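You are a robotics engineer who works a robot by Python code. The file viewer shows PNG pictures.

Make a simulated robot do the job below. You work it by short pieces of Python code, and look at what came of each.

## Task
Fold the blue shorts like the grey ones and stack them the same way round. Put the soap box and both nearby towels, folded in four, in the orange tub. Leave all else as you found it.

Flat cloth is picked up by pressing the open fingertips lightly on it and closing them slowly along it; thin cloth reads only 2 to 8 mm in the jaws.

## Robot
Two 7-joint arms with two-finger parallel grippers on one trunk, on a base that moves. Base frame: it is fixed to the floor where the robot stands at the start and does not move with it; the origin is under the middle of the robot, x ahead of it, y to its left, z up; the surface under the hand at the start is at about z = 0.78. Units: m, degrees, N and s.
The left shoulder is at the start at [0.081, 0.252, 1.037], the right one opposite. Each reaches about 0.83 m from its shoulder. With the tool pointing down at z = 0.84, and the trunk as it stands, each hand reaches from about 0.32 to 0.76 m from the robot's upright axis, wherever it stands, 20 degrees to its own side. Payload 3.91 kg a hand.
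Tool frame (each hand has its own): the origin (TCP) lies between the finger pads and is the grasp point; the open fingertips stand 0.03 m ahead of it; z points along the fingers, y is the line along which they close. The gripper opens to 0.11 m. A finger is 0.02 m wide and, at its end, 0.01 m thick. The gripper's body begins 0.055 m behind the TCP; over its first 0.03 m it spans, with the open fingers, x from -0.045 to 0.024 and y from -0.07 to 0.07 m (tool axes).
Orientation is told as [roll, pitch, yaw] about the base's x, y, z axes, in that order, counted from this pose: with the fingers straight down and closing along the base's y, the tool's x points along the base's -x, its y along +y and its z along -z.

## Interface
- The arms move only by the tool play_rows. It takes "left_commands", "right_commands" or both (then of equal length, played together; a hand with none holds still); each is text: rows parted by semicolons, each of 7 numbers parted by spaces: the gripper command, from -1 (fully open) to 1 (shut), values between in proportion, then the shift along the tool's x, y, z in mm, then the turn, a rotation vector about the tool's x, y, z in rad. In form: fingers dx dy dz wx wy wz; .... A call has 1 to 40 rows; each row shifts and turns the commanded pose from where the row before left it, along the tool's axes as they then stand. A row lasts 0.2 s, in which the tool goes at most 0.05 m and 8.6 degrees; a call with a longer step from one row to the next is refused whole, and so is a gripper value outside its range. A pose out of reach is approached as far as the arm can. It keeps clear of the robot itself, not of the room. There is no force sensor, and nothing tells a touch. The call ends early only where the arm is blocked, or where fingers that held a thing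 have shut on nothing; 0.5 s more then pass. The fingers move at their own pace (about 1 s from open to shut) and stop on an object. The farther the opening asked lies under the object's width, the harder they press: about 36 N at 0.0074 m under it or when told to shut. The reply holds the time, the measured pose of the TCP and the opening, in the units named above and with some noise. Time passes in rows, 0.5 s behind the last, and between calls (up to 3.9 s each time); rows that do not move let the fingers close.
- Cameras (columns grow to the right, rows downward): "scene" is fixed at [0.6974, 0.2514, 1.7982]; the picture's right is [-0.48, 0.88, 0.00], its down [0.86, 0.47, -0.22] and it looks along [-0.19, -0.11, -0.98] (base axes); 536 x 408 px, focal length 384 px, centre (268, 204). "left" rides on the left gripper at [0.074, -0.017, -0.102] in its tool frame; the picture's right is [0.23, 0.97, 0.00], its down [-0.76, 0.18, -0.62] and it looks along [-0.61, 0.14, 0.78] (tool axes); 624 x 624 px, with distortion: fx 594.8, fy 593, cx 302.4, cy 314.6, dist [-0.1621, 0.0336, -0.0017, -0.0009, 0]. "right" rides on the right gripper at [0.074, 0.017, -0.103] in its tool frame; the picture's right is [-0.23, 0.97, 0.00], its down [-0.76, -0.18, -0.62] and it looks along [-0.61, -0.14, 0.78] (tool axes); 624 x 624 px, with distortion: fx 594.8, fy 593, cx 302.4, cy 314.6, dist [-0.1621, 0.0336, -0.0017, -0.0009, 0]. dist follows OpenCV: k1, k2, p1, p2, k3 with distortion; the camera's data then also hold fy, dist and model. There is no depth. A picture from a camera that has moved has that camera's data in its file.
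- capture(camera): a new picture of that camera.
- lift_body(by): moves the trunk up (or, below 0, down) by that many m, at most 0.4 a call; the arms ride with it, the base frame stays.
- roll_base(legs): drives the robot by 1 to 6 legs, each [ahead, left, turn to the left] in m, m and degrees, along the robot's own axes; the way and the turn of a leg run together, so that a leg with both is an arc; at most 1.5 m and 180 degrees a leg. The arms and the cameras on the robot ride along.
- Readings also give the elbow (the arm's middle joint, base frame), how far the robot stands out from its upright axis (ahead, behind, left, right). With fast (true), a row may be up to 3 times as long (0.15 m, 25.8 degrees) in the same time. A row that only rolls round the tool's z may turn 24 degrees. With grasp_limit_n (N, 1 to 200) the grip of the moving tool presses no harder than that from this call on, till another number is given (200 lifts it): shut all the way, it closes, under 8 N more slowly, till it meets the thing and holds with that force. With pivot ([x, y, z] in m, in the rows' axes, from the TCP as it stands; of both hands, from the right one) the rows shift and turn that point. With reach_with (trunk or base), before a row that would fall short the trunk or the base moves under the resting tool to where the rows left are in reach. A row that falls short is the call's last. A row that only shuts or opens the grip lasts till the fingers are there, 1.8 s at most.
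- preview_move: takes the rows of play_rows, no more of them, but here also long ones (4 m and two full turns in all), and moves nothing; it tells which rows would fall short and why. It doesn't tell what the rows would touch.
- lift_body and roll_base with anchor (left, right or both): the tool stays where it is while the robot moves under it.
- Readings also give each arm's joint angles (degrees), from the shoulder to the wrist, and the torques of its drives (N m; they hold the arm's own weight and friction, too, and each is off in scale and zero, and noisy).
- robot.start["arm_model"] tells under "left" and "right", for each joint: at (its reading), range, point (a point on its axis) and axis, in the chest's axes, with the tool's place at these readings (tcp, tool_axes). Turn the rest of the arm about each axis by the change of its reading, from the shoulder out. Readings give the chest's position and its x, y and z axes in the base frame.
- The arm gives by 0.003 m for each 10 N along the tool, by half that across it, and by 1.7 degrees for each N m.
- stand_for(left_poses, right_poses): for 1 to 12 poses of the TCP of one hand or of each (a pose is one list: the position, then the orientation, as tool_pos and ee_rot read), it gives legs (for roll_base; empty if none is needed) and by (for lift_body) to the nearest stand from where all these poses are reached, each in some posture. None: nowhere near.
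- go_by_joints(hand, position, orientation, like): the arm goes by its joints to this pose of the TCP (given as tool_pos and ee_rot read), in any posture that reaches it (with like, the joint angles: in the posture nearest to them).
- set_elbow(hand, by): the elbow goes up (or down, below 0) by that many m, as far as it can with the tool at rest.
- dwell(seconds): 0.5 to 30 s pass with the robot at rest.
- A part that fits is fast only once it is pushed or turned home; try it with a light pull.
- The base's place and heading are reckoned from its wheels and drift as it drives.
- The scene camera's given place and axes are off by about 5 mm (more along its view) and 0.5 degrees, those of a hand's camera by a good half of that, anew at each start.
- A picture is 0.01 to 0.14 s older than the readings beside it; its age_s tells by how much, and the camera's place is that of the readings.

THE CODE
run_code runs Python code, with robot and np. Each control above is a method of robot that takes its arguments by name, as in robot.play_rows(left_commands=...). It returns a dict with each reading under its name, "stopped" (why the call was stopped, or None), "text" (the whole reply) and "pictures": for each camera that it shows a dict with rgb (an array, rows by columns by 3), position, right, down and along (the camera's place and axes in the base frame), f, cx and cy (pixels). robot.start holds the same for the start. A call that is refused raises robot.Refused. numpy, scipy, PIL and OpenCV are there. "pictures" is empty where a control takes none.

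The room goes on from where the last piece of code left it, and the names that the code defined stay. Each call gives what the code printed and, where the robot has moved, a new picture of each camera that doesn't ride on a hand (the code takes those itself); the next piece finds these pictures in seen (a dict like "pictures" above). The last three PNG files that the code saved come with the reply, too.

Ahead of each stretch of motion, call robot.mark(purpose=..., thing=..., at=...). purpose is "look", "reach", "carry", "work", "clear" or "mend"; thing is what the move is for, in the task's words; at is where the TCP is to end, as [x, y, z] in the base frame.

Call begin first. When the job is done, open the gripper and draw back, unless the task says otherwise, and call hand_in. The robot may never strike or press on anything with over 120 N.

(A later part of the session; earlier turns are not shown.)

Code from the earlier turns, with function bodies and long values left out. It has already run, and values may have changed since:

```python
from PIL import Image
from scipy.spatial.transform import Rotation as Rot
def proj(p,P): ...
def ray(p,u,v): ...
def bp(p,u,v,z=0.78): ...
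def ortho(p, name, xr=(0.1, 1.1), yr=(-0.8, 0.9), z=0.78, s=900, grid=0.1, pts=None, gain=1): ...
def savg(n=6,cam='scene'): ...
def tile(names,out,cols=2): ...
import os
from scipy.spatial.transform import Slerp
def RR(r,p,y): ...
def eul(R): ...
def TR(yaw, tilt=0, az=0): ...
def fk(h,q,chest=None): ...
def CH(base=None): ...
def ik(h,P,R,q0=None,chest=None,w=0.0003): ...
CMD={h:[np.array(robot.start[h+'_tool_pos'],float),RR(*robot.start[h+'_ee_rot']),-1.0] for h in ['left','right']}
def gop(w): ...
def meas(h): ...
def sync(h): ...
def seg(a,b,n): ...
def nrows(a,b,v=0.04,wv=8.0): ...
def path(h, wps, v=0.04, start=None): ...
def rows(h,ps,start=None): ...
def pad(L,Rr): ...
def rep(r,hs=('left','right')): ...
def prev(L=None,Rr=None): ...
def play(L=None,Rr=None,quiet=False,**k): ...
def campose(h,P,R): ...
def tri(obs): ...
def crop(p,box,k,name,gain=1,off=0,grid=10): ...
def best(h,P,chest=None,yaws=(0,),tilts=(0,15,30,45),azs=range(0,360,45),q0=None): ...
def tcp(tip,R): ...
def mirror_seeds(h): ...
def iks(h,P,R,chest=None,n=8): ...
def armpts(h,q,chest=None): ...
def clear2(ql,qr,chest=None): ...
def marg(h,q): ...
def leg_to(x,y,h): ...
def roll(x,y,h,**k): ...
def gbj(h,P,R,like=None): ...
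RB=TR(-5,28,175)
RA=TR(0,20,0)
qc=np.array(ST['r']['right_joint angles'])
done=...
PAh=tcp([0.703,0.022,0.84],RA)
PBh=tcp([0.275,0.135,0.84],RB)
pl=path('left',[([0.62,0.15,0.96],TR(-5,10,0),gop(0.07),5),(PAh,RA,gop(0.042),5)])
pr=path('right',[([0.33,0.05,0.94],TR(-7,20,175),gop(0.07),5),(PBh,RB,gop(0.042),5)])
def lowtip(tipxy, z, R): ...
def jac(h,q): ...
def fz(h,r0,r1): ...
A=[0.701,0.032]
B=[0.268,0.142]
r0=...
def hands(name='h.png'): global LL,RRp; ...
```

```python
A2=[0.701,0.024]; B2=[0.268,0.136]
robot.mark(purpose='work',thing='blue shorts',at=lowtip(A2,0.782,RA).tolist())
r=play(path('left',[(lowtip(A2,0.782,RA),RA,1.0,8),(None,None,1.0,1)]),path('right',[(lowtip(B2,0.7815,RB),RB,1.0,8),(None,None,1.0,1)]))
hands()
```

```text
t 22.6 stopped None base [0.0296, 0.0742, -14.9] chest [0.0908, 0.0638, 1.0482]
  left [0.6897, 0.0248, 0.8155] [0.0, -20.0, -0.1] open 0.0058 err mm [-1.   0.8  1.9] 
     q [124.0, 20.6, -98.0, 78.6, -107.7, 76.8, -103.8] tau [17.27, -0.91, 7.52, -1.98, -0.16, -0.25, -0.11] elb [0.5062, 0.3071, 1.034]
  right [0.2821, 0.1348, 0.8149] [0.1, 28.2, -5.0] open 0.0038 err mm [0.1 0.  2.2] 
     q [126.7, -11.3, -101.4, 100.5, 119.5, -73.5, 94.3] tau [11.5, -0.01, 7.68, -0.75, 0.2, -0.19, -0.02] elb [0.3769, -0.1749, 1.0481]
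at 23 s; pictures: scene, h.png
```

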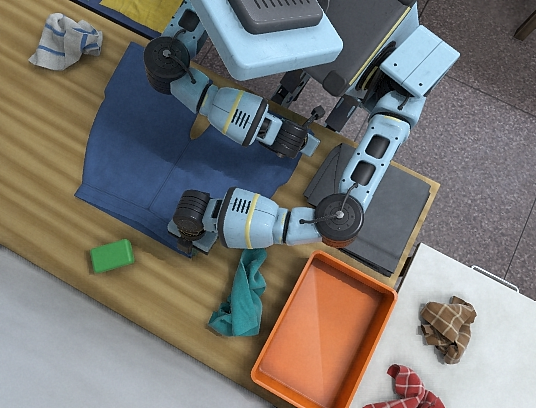

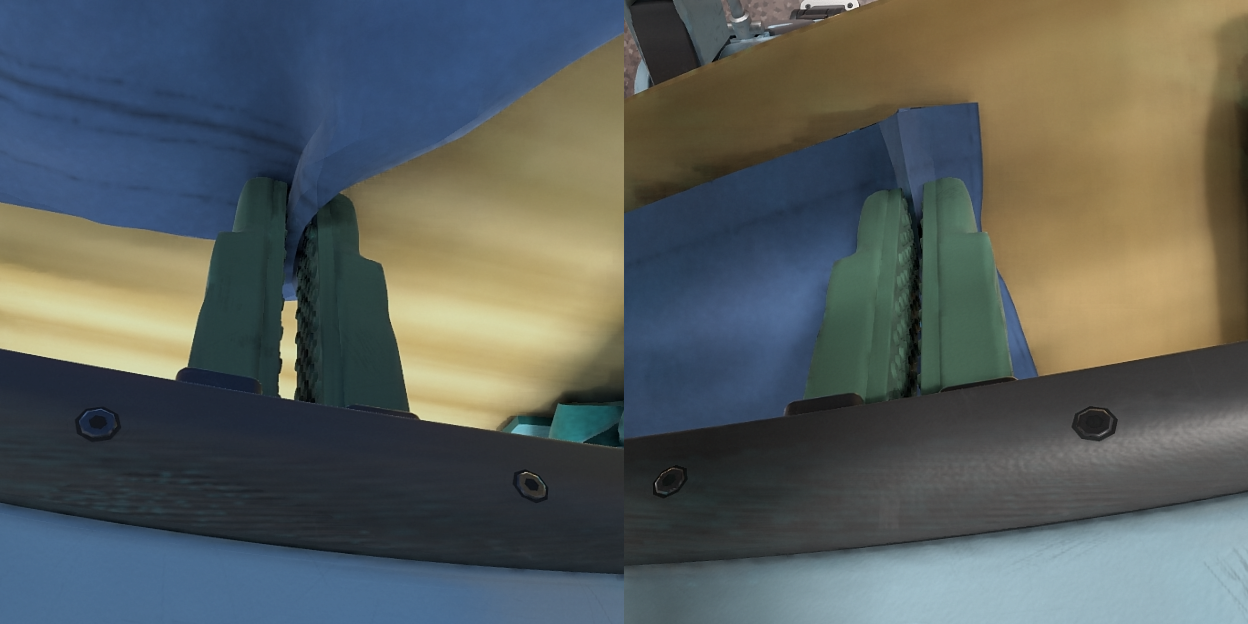

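```python
yc=-0.146; z0=0.786
def slerpR(Ra,Rb,s): return Slerp([0,1],Rot.from_matrix([Ra,Rb]))(float(np.clip(s,0,1))).as_matrix()
RAm=TR(-5,30,-5); RBm=TR(0,35,110)
dA=0.024-yc; dB=0.136-yc
pl=[];pr=[]; n=12
for k in range(1,n+1):
    s=k/n; th=np.radians(90*s)
    Ra=slerpR(RA,RAm,s); Rb=slerpR(RB,RBm,s)
    pl.append((tcp([0.701-0.004*s,yc+dA*np.cos(th)*(1-0.04*np.sin(2*th)),z0+0.85*dA*np.sin(th)],Ra),Ra,1.0))
    pr.append((tcp([0.268+0.004*s,yc+dB*np.cos(th)*(1-0.04*np.sin(2*th)),z0+0.85*dB*np.sin(th)],Rb),Rb,1.0))
if 'every row' in prev(pl,pr):
    robot.mark(purpose='work',thing='blue shorts',at=pl[-1][0].tolist())
    play(pl,pr); hands()
    S=savg(); Image.fromarray(S['rgb']).resize((1072,816),Image.LANCZOS).save('s.png')
```

```text
right hand would fall short: row 3, 4, 5, 6, 7, 8, 9, 10, 11, 12 (row 3: the arm would meet the robot's body; short by 0.013 m and 1.0 degrees; another posture of the arm reaches the last pose; with reach_with the robot looks for a place from which the rows are in reach)
at 23 s; pictures: scene
```

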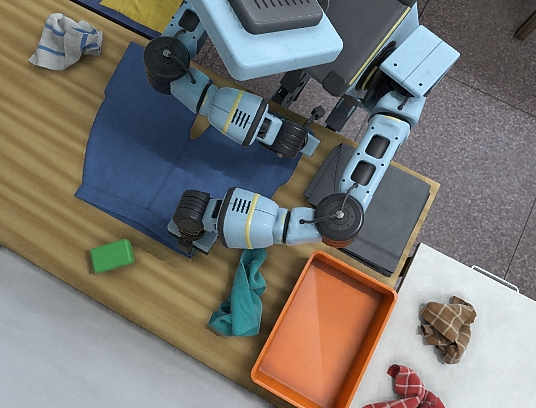

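```python
def quiet_prev(L=None,Rr=None):
    L,Rr=pad(L,Rr); kw={}
    if L: kw['left_commands']=rows('left',L)
    if Rr: kw['right_commands']=rows('right',Rr)
    return robot.preview_move(**kw)['text']
def arc1(hB,pw,RBm,xB=0.272,n=12,RAm=RAm,hA=None):
    pl=[];pr=[]; hA=hA or hB
    for k in range(1,n+1):
        s=k/n; th=np.radians(90*s); u=pw*np.cos(th)+(1-pw)*(1-s); v=np.sin(th)
        Ra=slerpR(RA,RAm,s); Rb=slerpR(RB,RBm,s)
        pl.append((tcp([0.701-0.004*s,yc+dA*u,z0+hA*dA*v],Ra),Ra,1.0))
        pr.append((tcp([0.268+(xB-0.268)*v,yc+dB*u,z0+hB*dB*v],Rb),Rb,1.0))
    return pl,pr
for hB,pw,Rm,nm in [(0.85,0,TR(0,35,180),'a'),(0.7,0,TR(0,35,180),'b'),(0.6,0,TR(0,35,180),'c'),(0.6,0,TR(0,35,135),'d'),(0.5,0,TR(0,35,135),'e'),(0.6,0,TR(0,50,150),'f'),(0.7,0,TR(0,50,150),'g')]:
    pl,pr=arc1(hB,pw,Rm); print(nm,quiet_prev(pl,pr)[:170])
```

```text
a every row is in reach
b every row is in reach
c every row is in reach
d every row is in reach
e every row is in reach
f every row is in reach
g every row is in reach
at 23 s; pictures: scene
```

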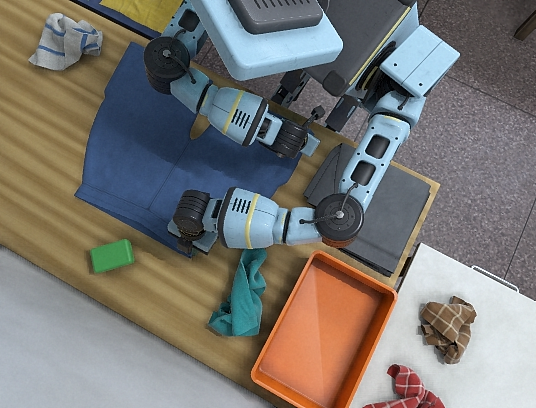

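```python
pl,pr=arc1(0.8,0,TR(0,35,155))
if 'every row' in prev(pl,pr):
    robot.mark(purpose='work',thing='blue shorts',at=pl[-1][0].tolist())
    play(pl,pr); hands()
    S=savg(); Image.fromarray(S['rgb']).resize((1072,816),Image.LANCZOS).save('s.png')
for base in [(0.09,-0.02,-28),(0.10,-0.03,-30),(0.11,-0.03,-32)]:
  for R in [TR(-10,35,-10),TR(-10,25,-10),TR(0,35,15),TR(0,40,25)]:
    q,e,a=ik('left',tcp([0.701,-0.31,0.80],R),R,chest=CH(base)); print(base,eul(R).round(),q.round(),round(e,4))
```

```text
every row is in reach
t 25.5 stopped None base [0.0296, 0.0742, -14.9] chest [0.0912, 0.0634, 1.0479]
  left [0.6817, -0.1449, 0.9484] [-0.2, -29.8, -4.7] open 0.0054 err mm [-0.4 -0.2  0.4] 
     q [133.8, -8.6, -93.6, 47.7, -106.5, 81.0, -112.2] tau [18.23, 2.27, 6.12, -2.58, -0.72, -0.19, -0.08] elb [0.461, 0.144, 1.0921]
  right [0.2869, -0.1538, 1.0369] [16.3, 31.2, 4.5] open 0.0038 err mm [-0.7 -0.5  0.7] 
     q [136.9, 44.0, -76.0, 119.1, 146.0, -102.8, 73.1] tau [12.57, -1.61, 8.22, -3.34, 0.63, -0.06, -0.05] elb [0.2319, -0.4522, 1.103]
(0.09, -0.02, -28) [ -0. -35. -10.] [ 125.    5. -102.   74. -121.   78.  -87.] 0.0
(0.09, -0.02, -28) [  0. -25. -10.] [ 125.    4.  -99.   66. -111.   78.  -97.] 0.0
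(0.09, -0.02, -28) [ 10. -34.  -3.] [ 125.   -6. -105.   55. -114.   88.  -88.] 0.0
(0.09, -0.02, -28) [ 20. -36.  -6.] [ 123.  -14. -107.   43. -115.   92.  -93.] 0.0
(0.1, -0.03, -30) [ -0. -35. -10.] [ 125.   10. -102.   81. -122.   81.  -83.] 0.0
(0.1, -0.03, -30) [  0. -25. -10.] [ 125.   10.  -99.   74. -111.   80.  -92.] 0.0
(0.1, -0.03, -30) [ 10. -34.  -3.] [ 126.   -1. -105.   64. -114.   90.  -83.] 0.0
(0.1, -0.03, -30) [ 20. -36.  -6.] [ 125.   -7. -108.   55. -114.   95.  -87.] 0.0
(0.11, -0.03, -32) [ -0. -35. -10.] [ 126.   13. -102.   85. -123.   83.  -80.] 0.0
(0.11, -0.03, -32) [  0. -25. -10.] [ 126.   13.  -99.   79. -112.   81.  -89.] 0.0
(0.11, -0.03, -32) [ 10. -34.  -3.] [ 126.    3. -105.   70. -114.   92.  -79.] 0.0
(0.11, -0.03, -32) [ 20. -36.  -6.] [ 126.   -3. -108.   61. -113.   97.  -83.] 0.0
at 27 s; pictures: scene, h.png, s.png
```

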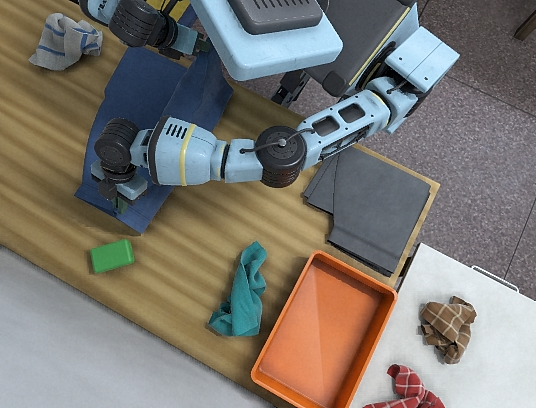

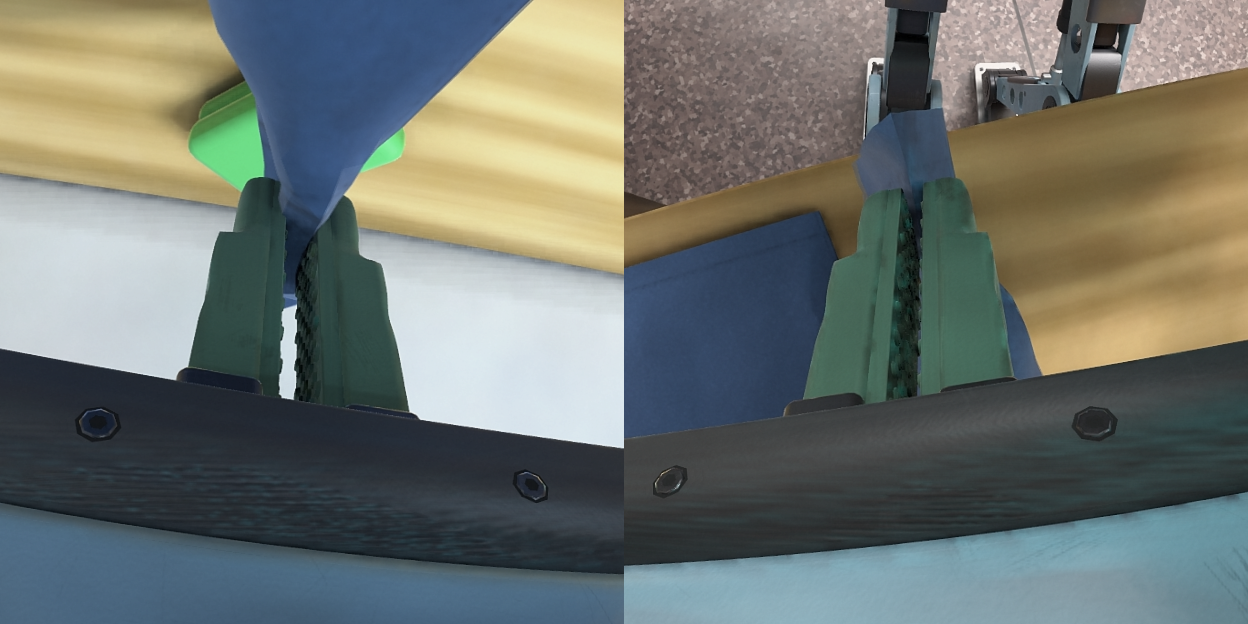

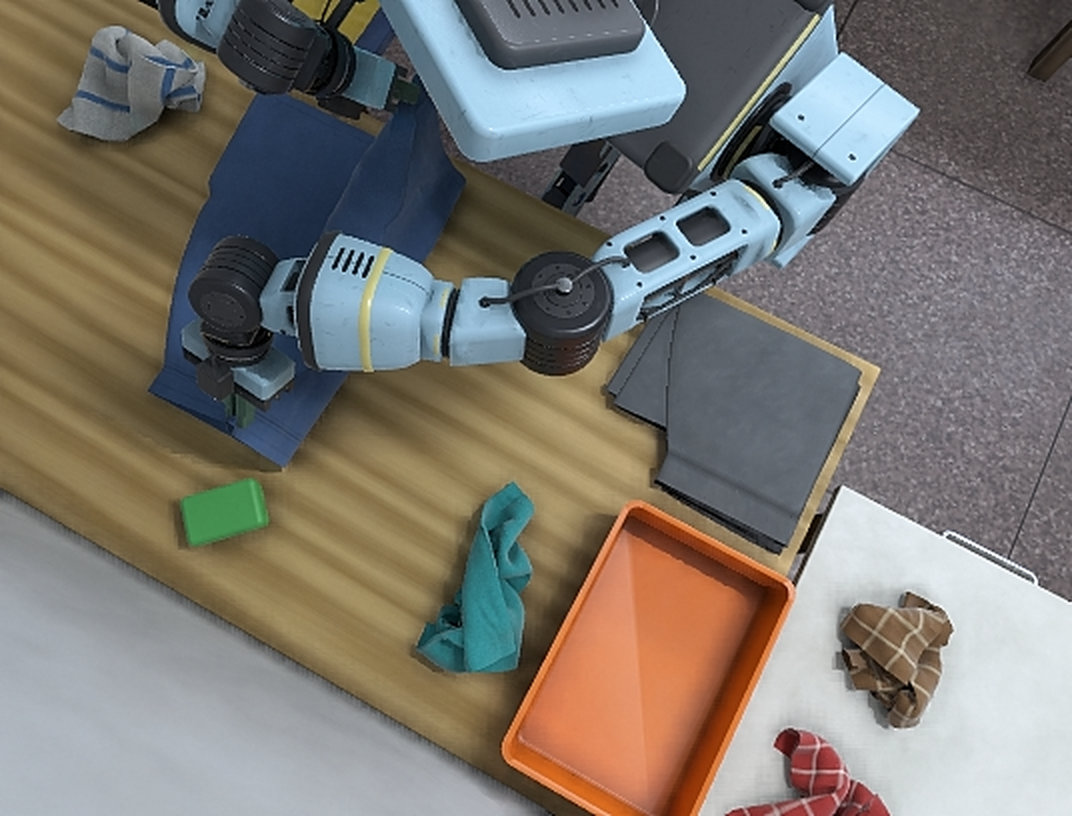

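```python
RA2=TR(-8,32,-8); RB2=TR(0,33,135)
pl=path('left',[(tcp([0.698,-0.18,0.902],RA2),RA2,None,4)])
pr=path('right',[(tcp([0.272,-0.27,0.955],RB2),RB2,None,4)])
if 'every row' in prev(pl,pr):
    robot.mark(purpose='work',thing='blue shorts',at=pl[-1][0].tolist())
    play(pl,pr,quiet=True)
    roll(0.085,-0.025,-27,anchor='both')
    hands(); S=savg(); ortho(S,'o.png',xr=(0.1,0.95),yr=(-0.8,0.3),s=1200)
```

```text
left hand would fall short: row 3 (row 3: the arm would meet the robot's body; short by 0.01 m and 1.0 degrees; no clear posture reaches the last pose from here; it does with the base 0.1 m ahead and 0.0 to the left; it does with the tool turned by [-13.0, 2.0, -8.0] degrees about the base axes; with reach_with the robot looks for a place from which the rows are in reach)
at 27 s; pictures: scene
```

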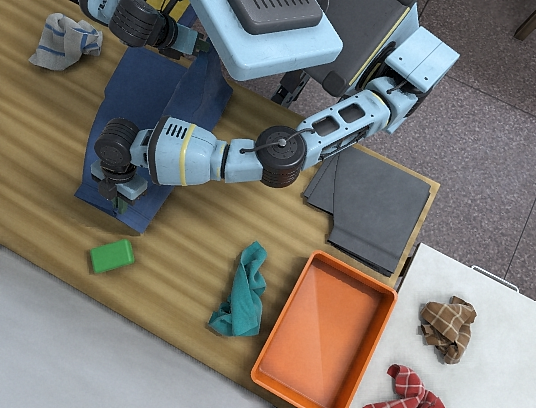

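```python
RA2=TR(-10,32,-12); RB2=TR(0,33,140)
pl=path('left',[(tcp([0.698,-0.16,0.912],RA2),RA2,None,3)])
pr=path('right',[(tcp([0.275,-0.255,0.965],RB2),RB2,None,3)])
if 'every row' in prev(pl,pr):
    robot.mark(purpose='work',thing='blue shorts',at=pr[-1][0].tolist())
    play(pl,pr,quiet=True)
    roll(0.085,-0.03,-28,anchor='both')
    hands(); S=savg(); ortho(S,'o.png',xr=(0.1,0.95),yr=(-0.8,0.3),s=1200)
```

```text
every row is in reach
t 31.5 stopped None base [0.0835, -0.022, -27.9] chest [0.1411, -0.0521, 1.0483]
  left [0.682, -0.1545, 0.938] [-1.4, -31.9, -9.3] open 0.0054 err mm [0. 0. 0.] 
     q [137.9, 34.4, -97.0, 106.1, -110.5, 86.3, -89.4] tau [15.29, -1.14, 8.19, -2.85, -0.63, 0.17, -0.03] elb [0.6011, 0.1739, 1.1051]
  right [0.2877, -0.2634, 0.991] [22.6, 24.8, 5.1] open 0.0038 err mm [0. 0. 0.] 
     q [131.0, 38.7, -76.0, 124.6, 138.1, -94.5, 64.9] tau [13.28, -0.03, 8.59, -2.51, 0.65, 0.04, -0.08] elb [0.1941, -0.5749, 1.0789]
at 32 s; pictures: scene, h.png, o.png
```

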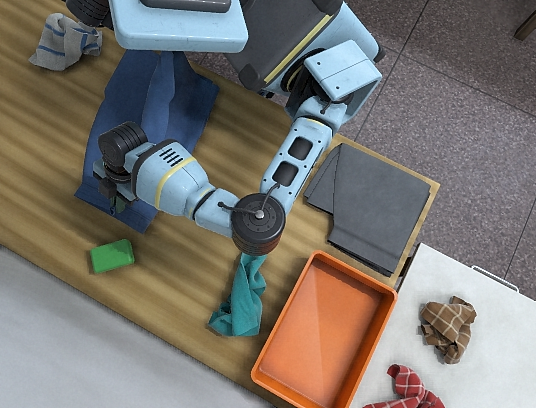

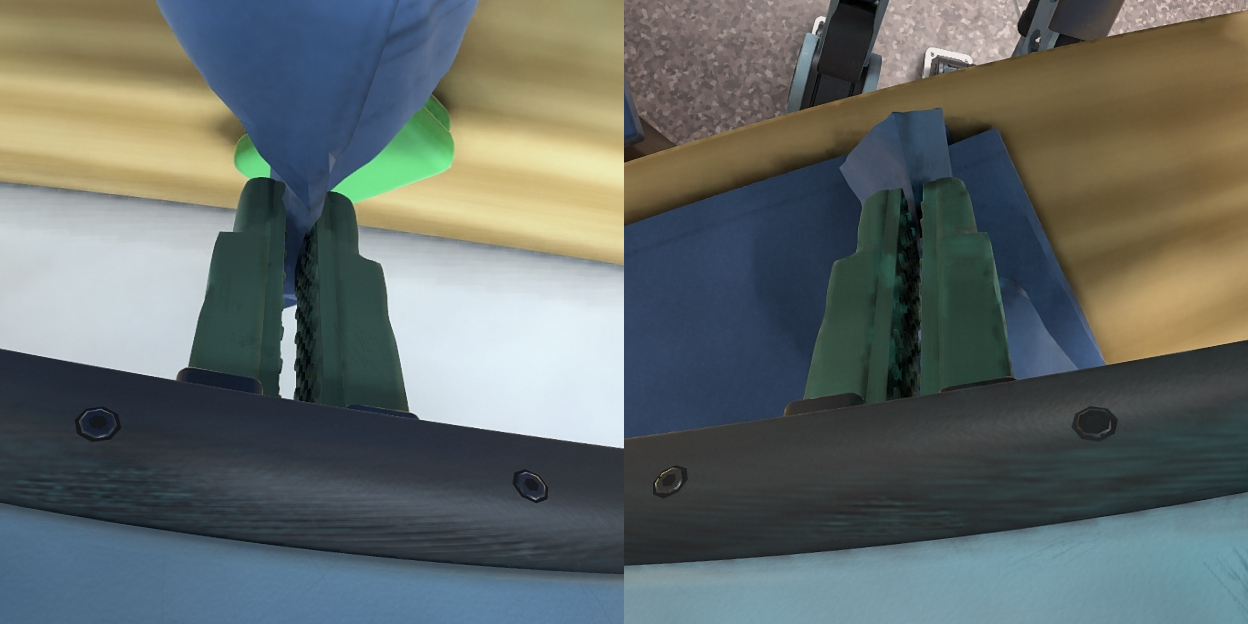

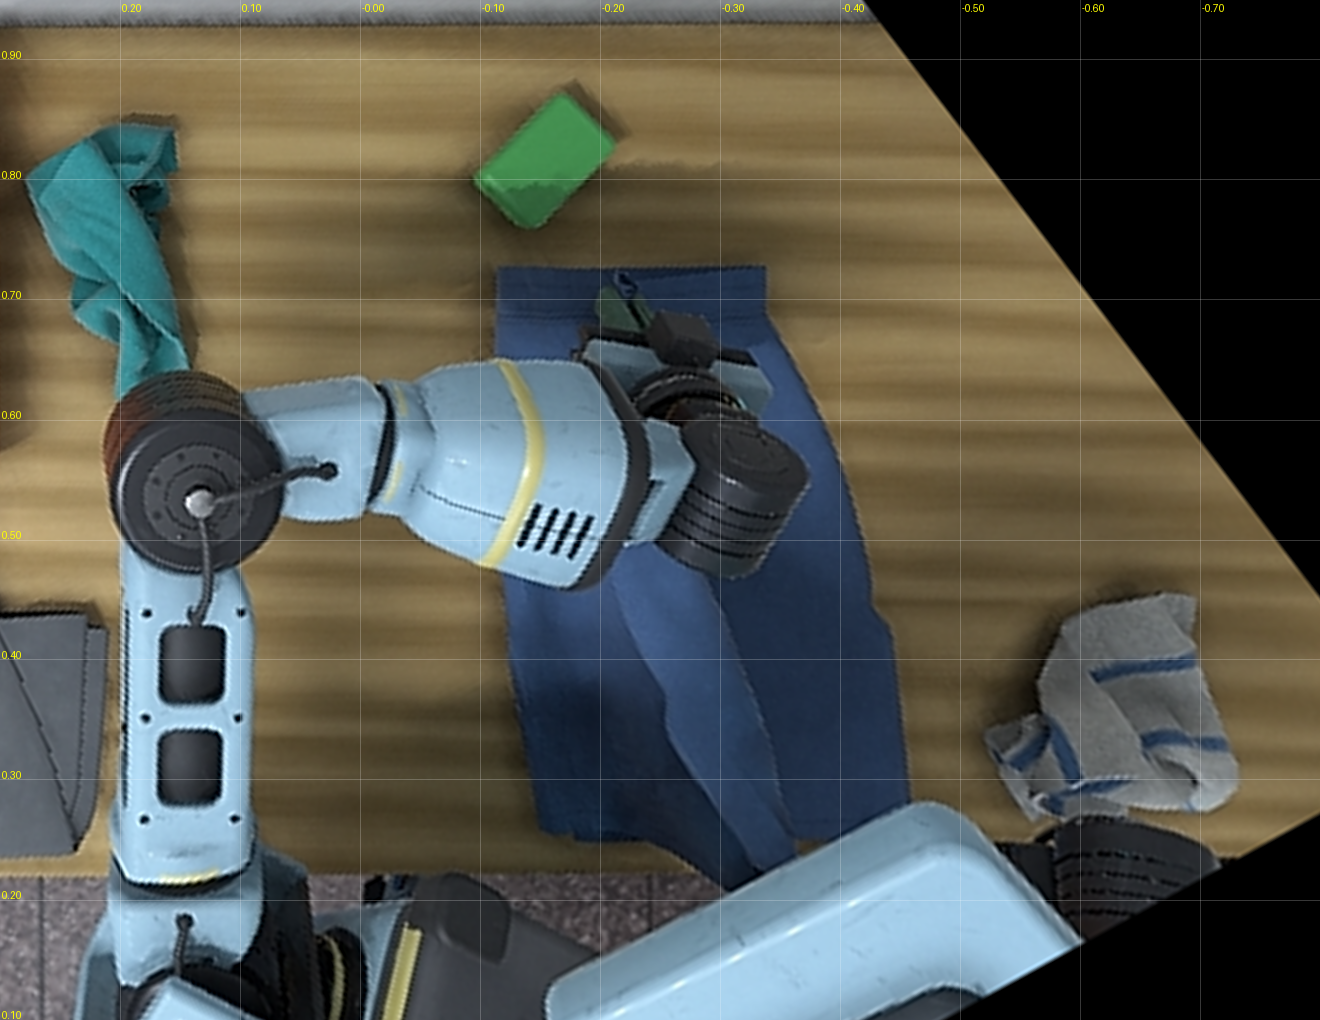

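```python
print('right-cam inner hem corner',bp(RRp,372,128,0.783).round(4),'(scene 0.250,-0.178)')
def tipof(h): return CMD[h][0]+0.03*CMD[h][1][:,2]
RAe=TR(-3,32,5); RBe=TR(0,32,115)
def arcdown(h,tipe,Re,n):
    t0=tipof(h); Rs=CMD[h][1]; o=[]
    for k in range(1,n+1):
        s=k/n; R=slerpR(Rs,Re,s); t=t0+(np.array(tipe)-t0)*s
        t[2]=tipe[2]+(t0[2]-tipe[2])*(0.6*np.cos(s*np.pi/2)+0.4*(1-s))
        o.append((tcp(t,R),R,CMD[h][2]))
    return o
pl=arcdown('left',[0.70,-0.283,0.815],RAe,9); pr=arcdown('right',[0.268,-0.392,0.82],RBe,9)
if 'every row' in prev(pl,pr):
    robot.mark(purpose='work',thing='blue shorts',at=pr[-1][0].tolist())
    play(pl,pr)
    hands(); S=savg(); ortho(S,'o.png',xr=(0.1,0.95),yr=(-0.8,0.3),s=1200)
    ortho(RRp,'a.png',xr=(0.2,0.4),yr=(-0.52,-0.32),z=0.784,s=3000,grid=0.05)
    ortho(LL,'b.png',xr=(0.62,0.82),yr=(-0.4,-0.2),z=0.784,s=3000,grid=0.05)
    tile(['b.png','a.png'],'t.png'); os.remove('a.png'); os.remove('b.png')
```

```text
right-cam inner hem corner [ 0.2468 -0.1531  0.783 ] (scene 0.250,-0.178)
every row is in reach
t 34.5 stopped None base [0.0835, -0.0221, -27.9] chest [0.1416, -0.0523, 1.0481]
  left [0.6842, -0.2841, 0.8405] [4.8, -31.6, -4.4] open 0.0054 err mm [0.  0.3 0.1] 
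     q [127.2, 6.1, -102.0, 72.6, -114.8, 85.8, -85.6] tau [18.44, 1.11, 7.04, -2.29, -0.8, 0.26, -0.07] elb [0.5718, 0.0119, 1.0509]
  right [0.2751, -0.4061, 0.8446] [29.6, 13.1, 3.4] open 0.0038 err mm [ 0.4  0.3 -0.8] 
     q [110.0, 67.6, -80.0, 124.0, 116.2, -89.0, 28.0] tau [10.14, 2.62, 8.64, 0.04, 0.54, -0.35, -0.01] elb [0.033, -0.616, 1.0051]
at 35 s; pictures: scene, h.png, o.png, t.png
```

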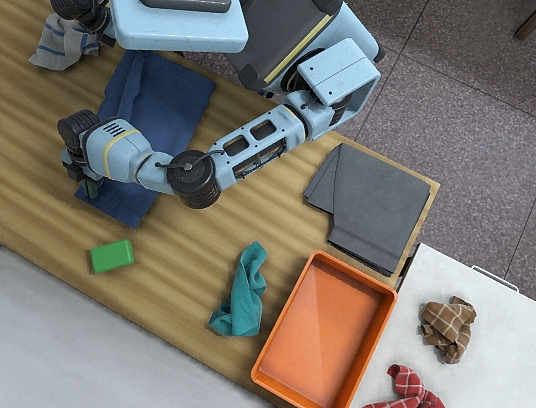

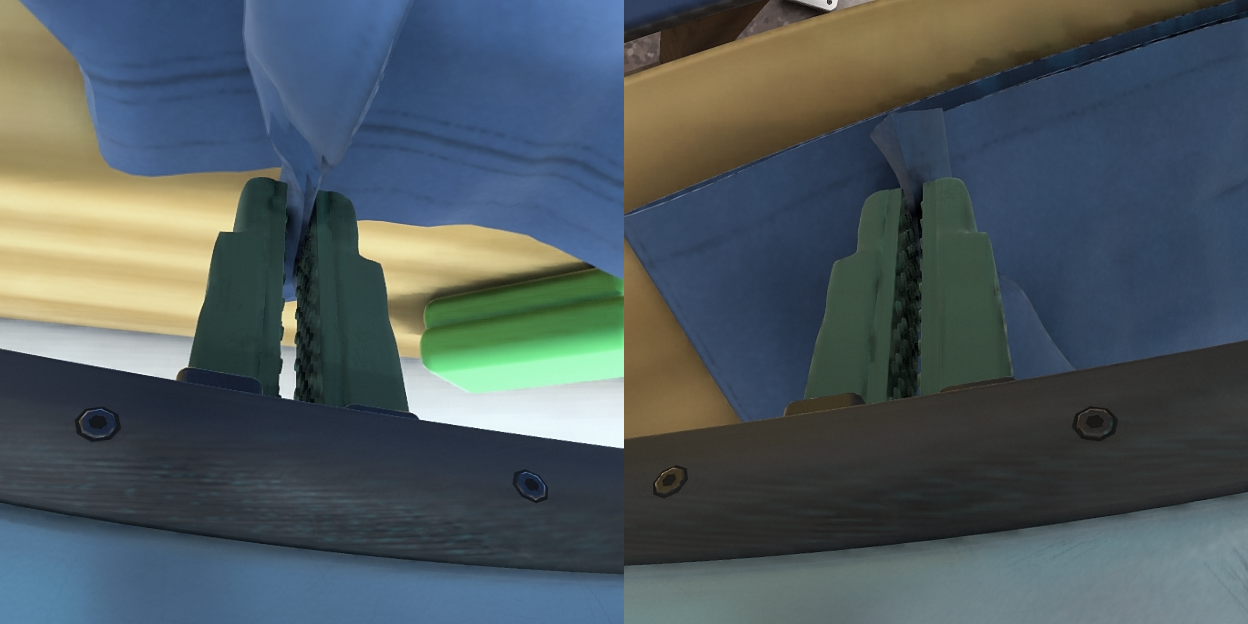

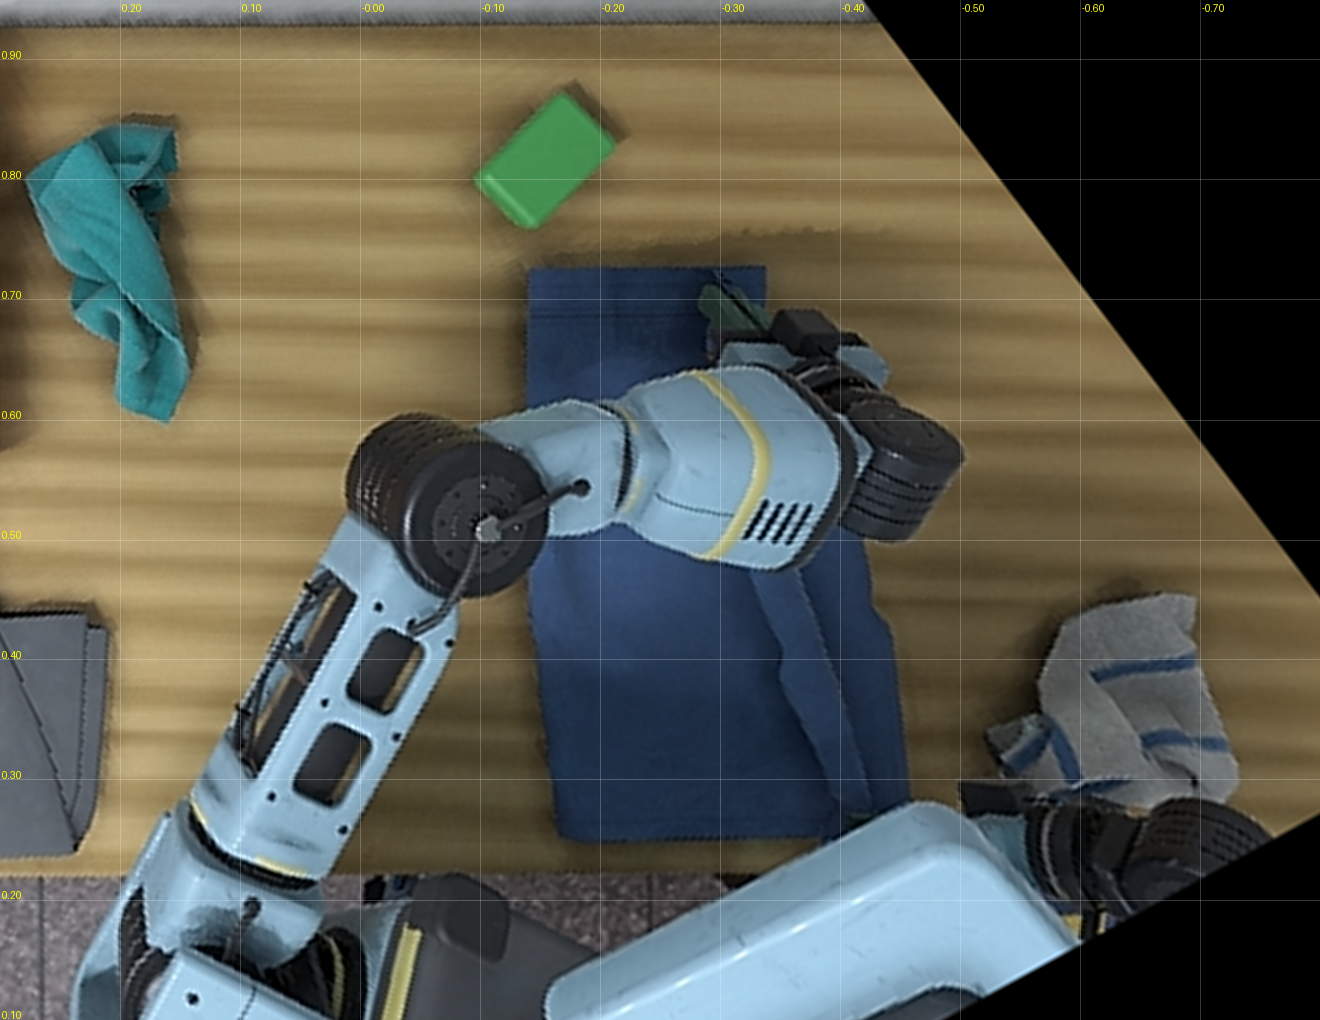

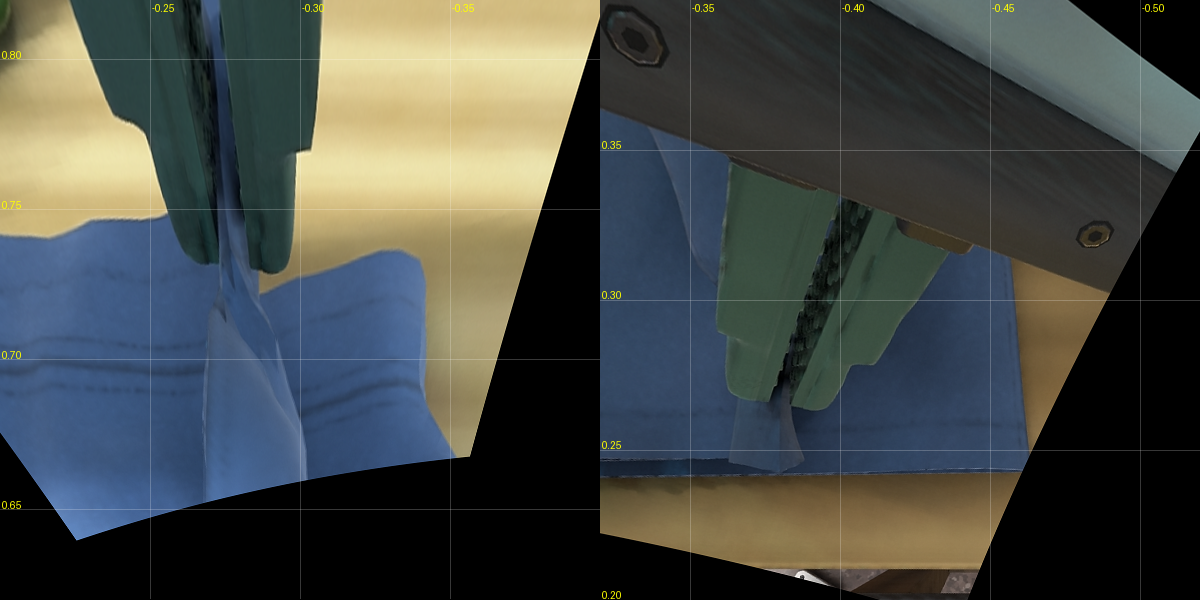

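```python
RAe=TR(0,34,10); RBe=TR(0,36,105)
pl=path('left',[(tcp([0.700,-0.297,0.799],RAe),RAe,None,3),(tcp([0.700,-0.302,0.799],RAe),RAe,gop(0.022),3),(tcp([0.700,-0.335,0.803],RAe),RAe,gop(0.022),3),(tcp([0.68,-0.32,0.86],TR(-5,30,-5)),TR(-5,30,-5),gop(0.03),3)])
pr=path('right',[(tcp([0.268,-0.405,0.797],RBe),RBe,None,3),(tcp([0.268,-0.415,0.799],RBe),RBe,gop(0.016),3),(tcp([0.268,-0.465,0.799],RBe),RBe,gop(0.016),3),(tcp([0.29,-0.47,0.87],TR(0,20,105)),TR(0,20,105),gop(0.016),3)])
if 'every row' in prev(pl,pr):
    robot.mark(purpose='work',thing='blue shorts',at=pr[2][0].tolist())
    play(pl[:3],pr[:3],quiet=True)
    robot.mark(purpose='clear',thing='blue shorts',at=pr[-1][0].tolist())
    play(pl[3:],pr[3:])
    hands(); S=savg(); ortho(S,'o.png',xr=(0.1,0.95),yr=(-0.8,0.3),s=1200)
```

```text
every row is in reach
t 38.6 stopped None base [0.0835, -0.0221, -27.9] chest [0.1415, -0.0525, 1.0476]
  left [0.6649, -0.3185, 0.8867] [-0.2, -30.3, -4.9] open 0.0307 err mm [-0.2  0.2  0.7] 
     q [130.3, 3.4, -97.6, 70.6, -111.8, 85.6, -88.2] tau [18.2, 0.22, 7.15, -2.79, -0.53, 0.19, -0.15] elb [0.5631, -0.002, 1.0711]
  right [0.2925, -0.4798, 0.8977] [19.4, 5.1, 0.9] open 0.016 err mm [-0.2  0.1 -0.5] 
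     q [117.2, 71.3, -75.0, 118.9, 112.5, -96.6, 22.2] tau [10.21, 0.48, 9.23, -1.35, 0.4, -0.08, -0.09] elb [0.013, -0.6159, 1.0288]
at 39 s; pictures: scene, h.png, o.png
```

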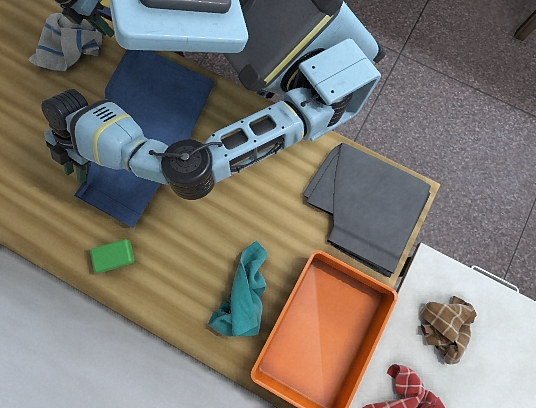

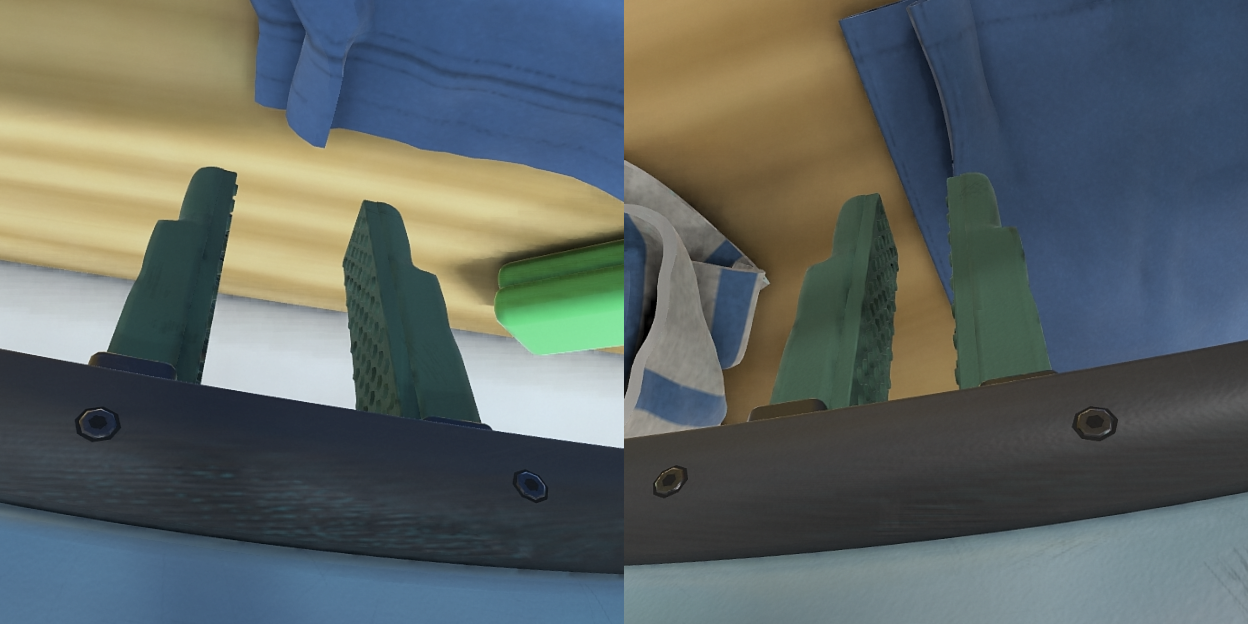

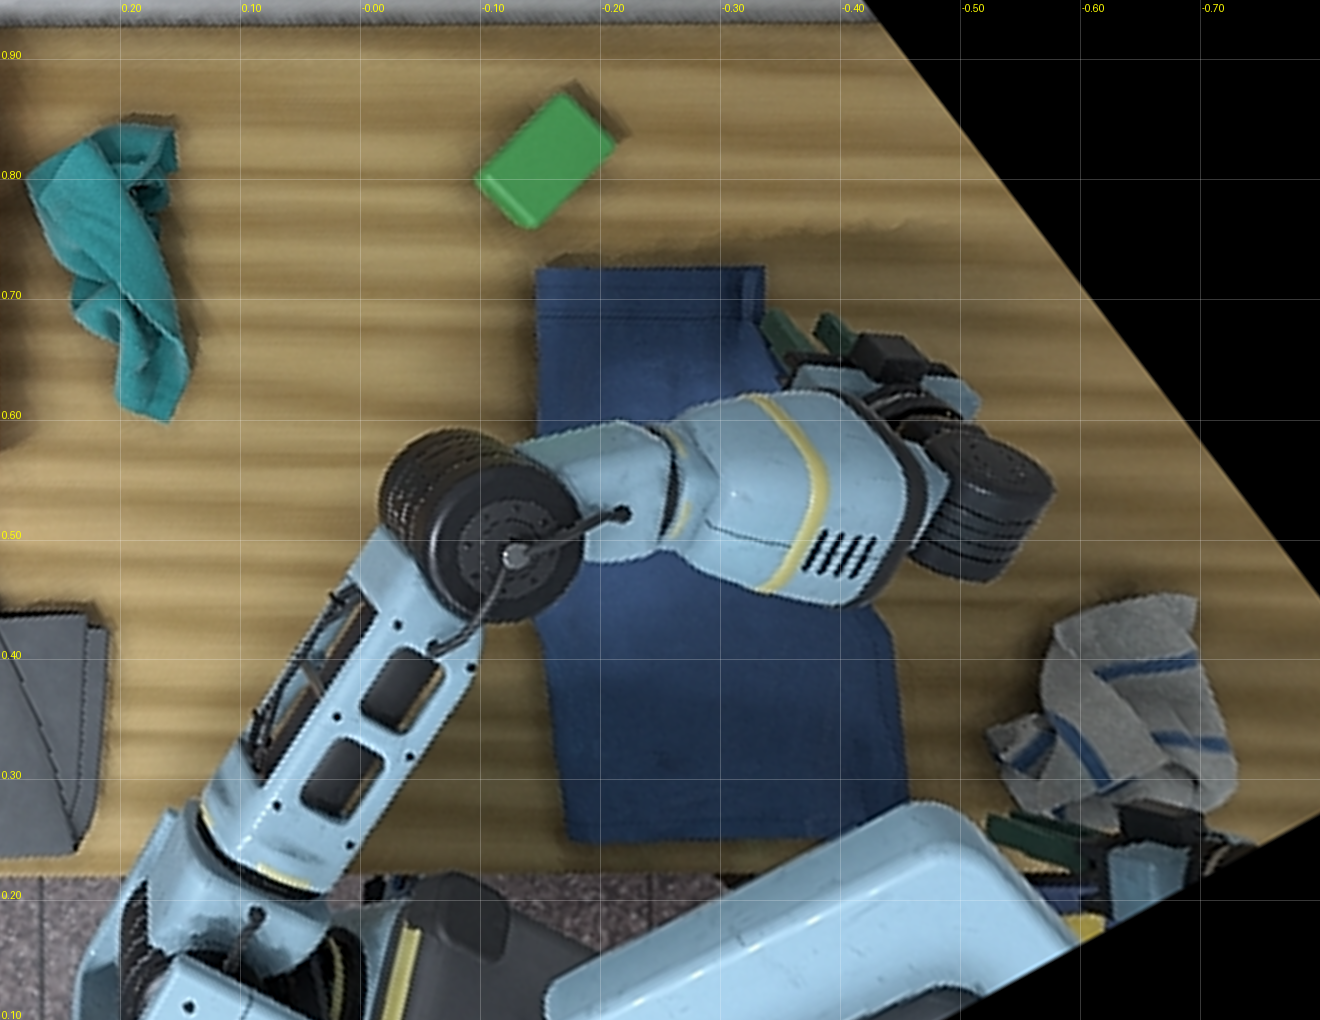

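```python
RC=TR(90)
pl=path('left',[(tcp([0.445,-0.178,0.85],RC),RC,gop(0.062),12)])
pr=path('right',[(tcp([0.36,-0.43,0.89],TR(40,8,105)),TR(40,8,105),gop(0.04),5),(tcp([0.445,-0.39,0.85],RC),RC,gop(0.062),7)])
print(quiet_prev(path('left',[(tcp([0.445,-0.178,0.85],RC),RC,gop(0.062),12),(tcp([0.445,-0.178,0.785],RC),RC,gop(0.062),2),(tcp([0.445,-0.178,1.1],RC),RC,gop(0.062),8)]),path('right',[(tcp([0.445,-0.39,0.85],RC),RC,gop(0.062),12),(tcp([0.445,-0.39,0.785],RC),RC,gop(0.062),2),(tcp([0.445,-0.39,1.1],RC),RC,gop(0.062),8)])))
if 'every row' in prev(pl,pr):
    robot.mark(purpose='reach',thing='blue shorts',at=pl[-1][0].tolist())
    play(pl,pr)
    hands(); S=savg(); ortho(S,'o.png',xr=(0.1,0.95),yr=(-0.8,0.3),s=1200)
    ortho(RRp,'a.png',xr=(0.33,0.57),yr=(-0.48,-0.24),z=0.785,s=2500,grid=0.05)
    ortho(LL,'b.png',xr=(0.33,0.57),yr=(-0.28,-0.04),z=0.785,s=2500,grid=0.05)
    tile(['b.png','a.png'],'t.png'); os.remove('a.png'); os.remove('b.png')
```

```text
left hand would fall short: row 20, 21, 22 (row 20: the arm would meet the robot's body; short by 0.033 m and 0.0 degrees; the last pose is in reach with the trunk moved by 0.1 m; with reach_with the robot looks for a place from which the rows are in reach)
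every row is in reach
t 41.7 stopped None base [0.0835, -0.0221, -27.9] chest [0.141, -0.0524, 1.0492]
  left [0.4458, -0.1778, 0.8795] [0.0, -0.1, 90.1] open 0.0627 err mm [ 0.8  0.2 -0.5] 
     q [123.6, 20.1, -84.2, 117.8, -87.3, 95.2, 35.7] tau [13.5, -1.2, 8.15, -1.6, -0.04, 0.29, -0.11] elb [0.5999, 0.0879, 1.0408]
  right [0.4454, -0.39, 0.8799] [0.0, 0.1, 90.1] open 0.0618 err mm [ 0.4  0.  -0.1] 
     q [118.3, 37.5, -77.8, 108.7, 88.7, -99.9, -47.4] tau [15.93, 0.52, 9.73, -0.38, 0.03, -0.04, 0.01] elb [0.2032, -0.5727, 1.018]
at 42 s; pictures: scene, h.png, o.png, t.png
```

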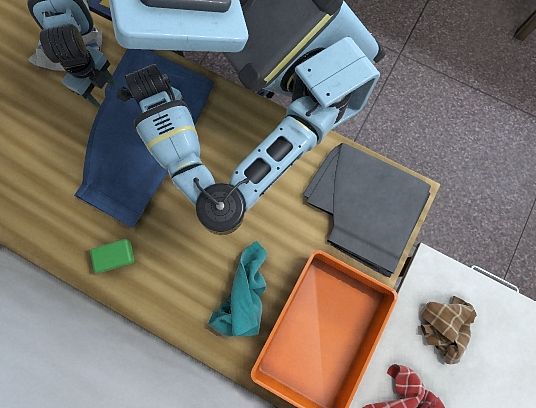

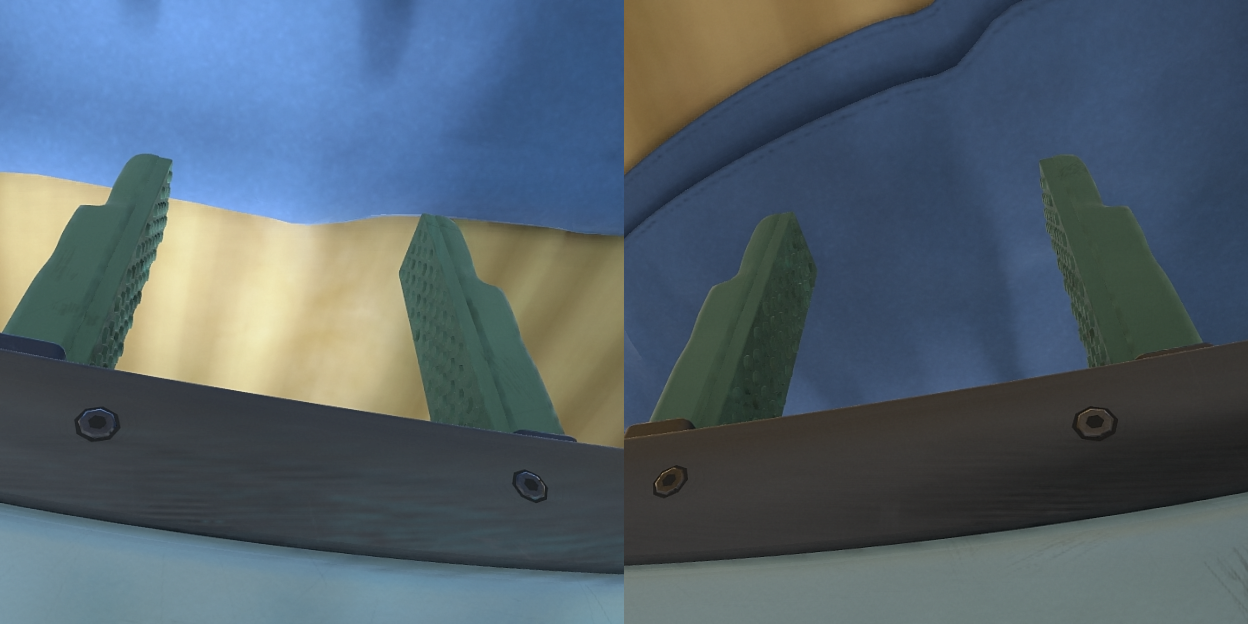

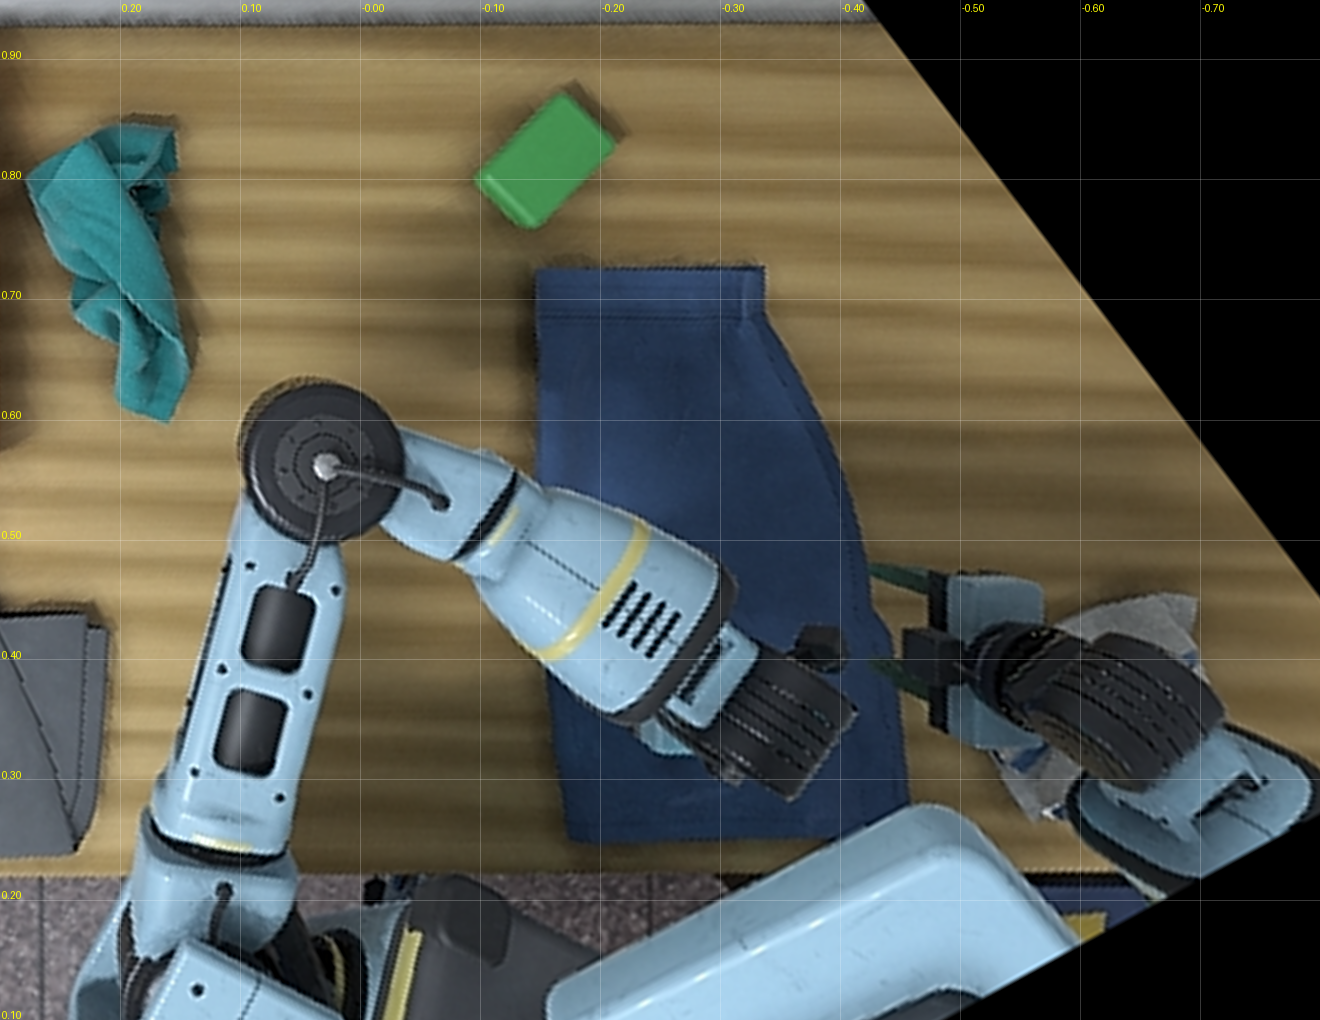

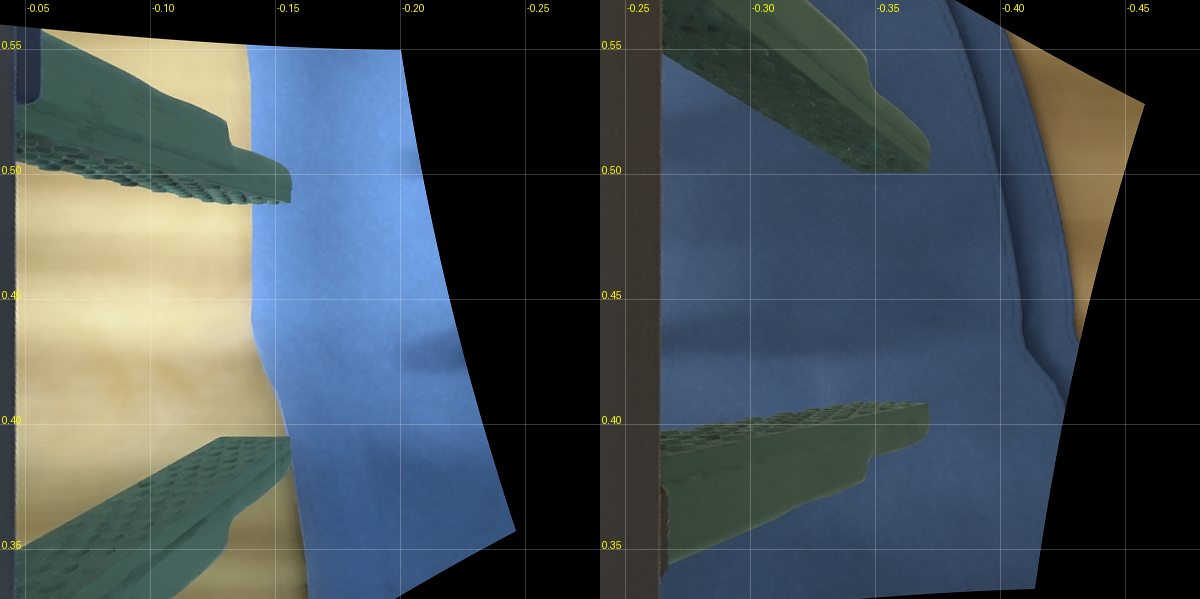

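```python
C=[0.449,-0.175]; D=[0.447,-0.387]
robot.mark(purpose='reach',thing='blue shorts',at=lowtip(C,0.783,RC).tolist())
r=play(path('left',[(lowtip(C,0.797,RC),RC,None,2),(lowtip(C,0.783,RC),RC,None,2)]),path('right',[(lowtip(D,0.797,RC),RC,None,2),(lowtip(D,0.783,RC),RC,None,2)]))
hands()
```

```text
t 43.0 stopped None base [0.0835, -0.0221, -27.9] chest [0.1408, -0.0523, 1.0484]
  left [0.4498, -0.1754, 0.8149] [-0.2, -0.1, 90.0] open 0.0598 err mm [ 0.8 -0.4  1.9] 
     q [118.3, 21.1, -90.5, 117.8, -95.7, 90.4, 34.7] tau [12.12, -0.28, 6.32, -0.17, 0.13, 0.11, -0.08] elb [0.6002, 0.0939, 1.007]
  right [0.4476, -0.3865, 0.8147] [-0.1, 0.1, 90.0] open 0.0618 err mm [0.6 0.5 1.7] 
     q [113.3, 37.4, -82.7, 108.3, 82.4, -93.4, -47.7] tau [13.67, -0.54, 7.98, -0.2, 0.13, -0.01, -0.05] elb [0.2008, -0.571, 0.9897]
at 43 s; pictures: scene, h.png
```

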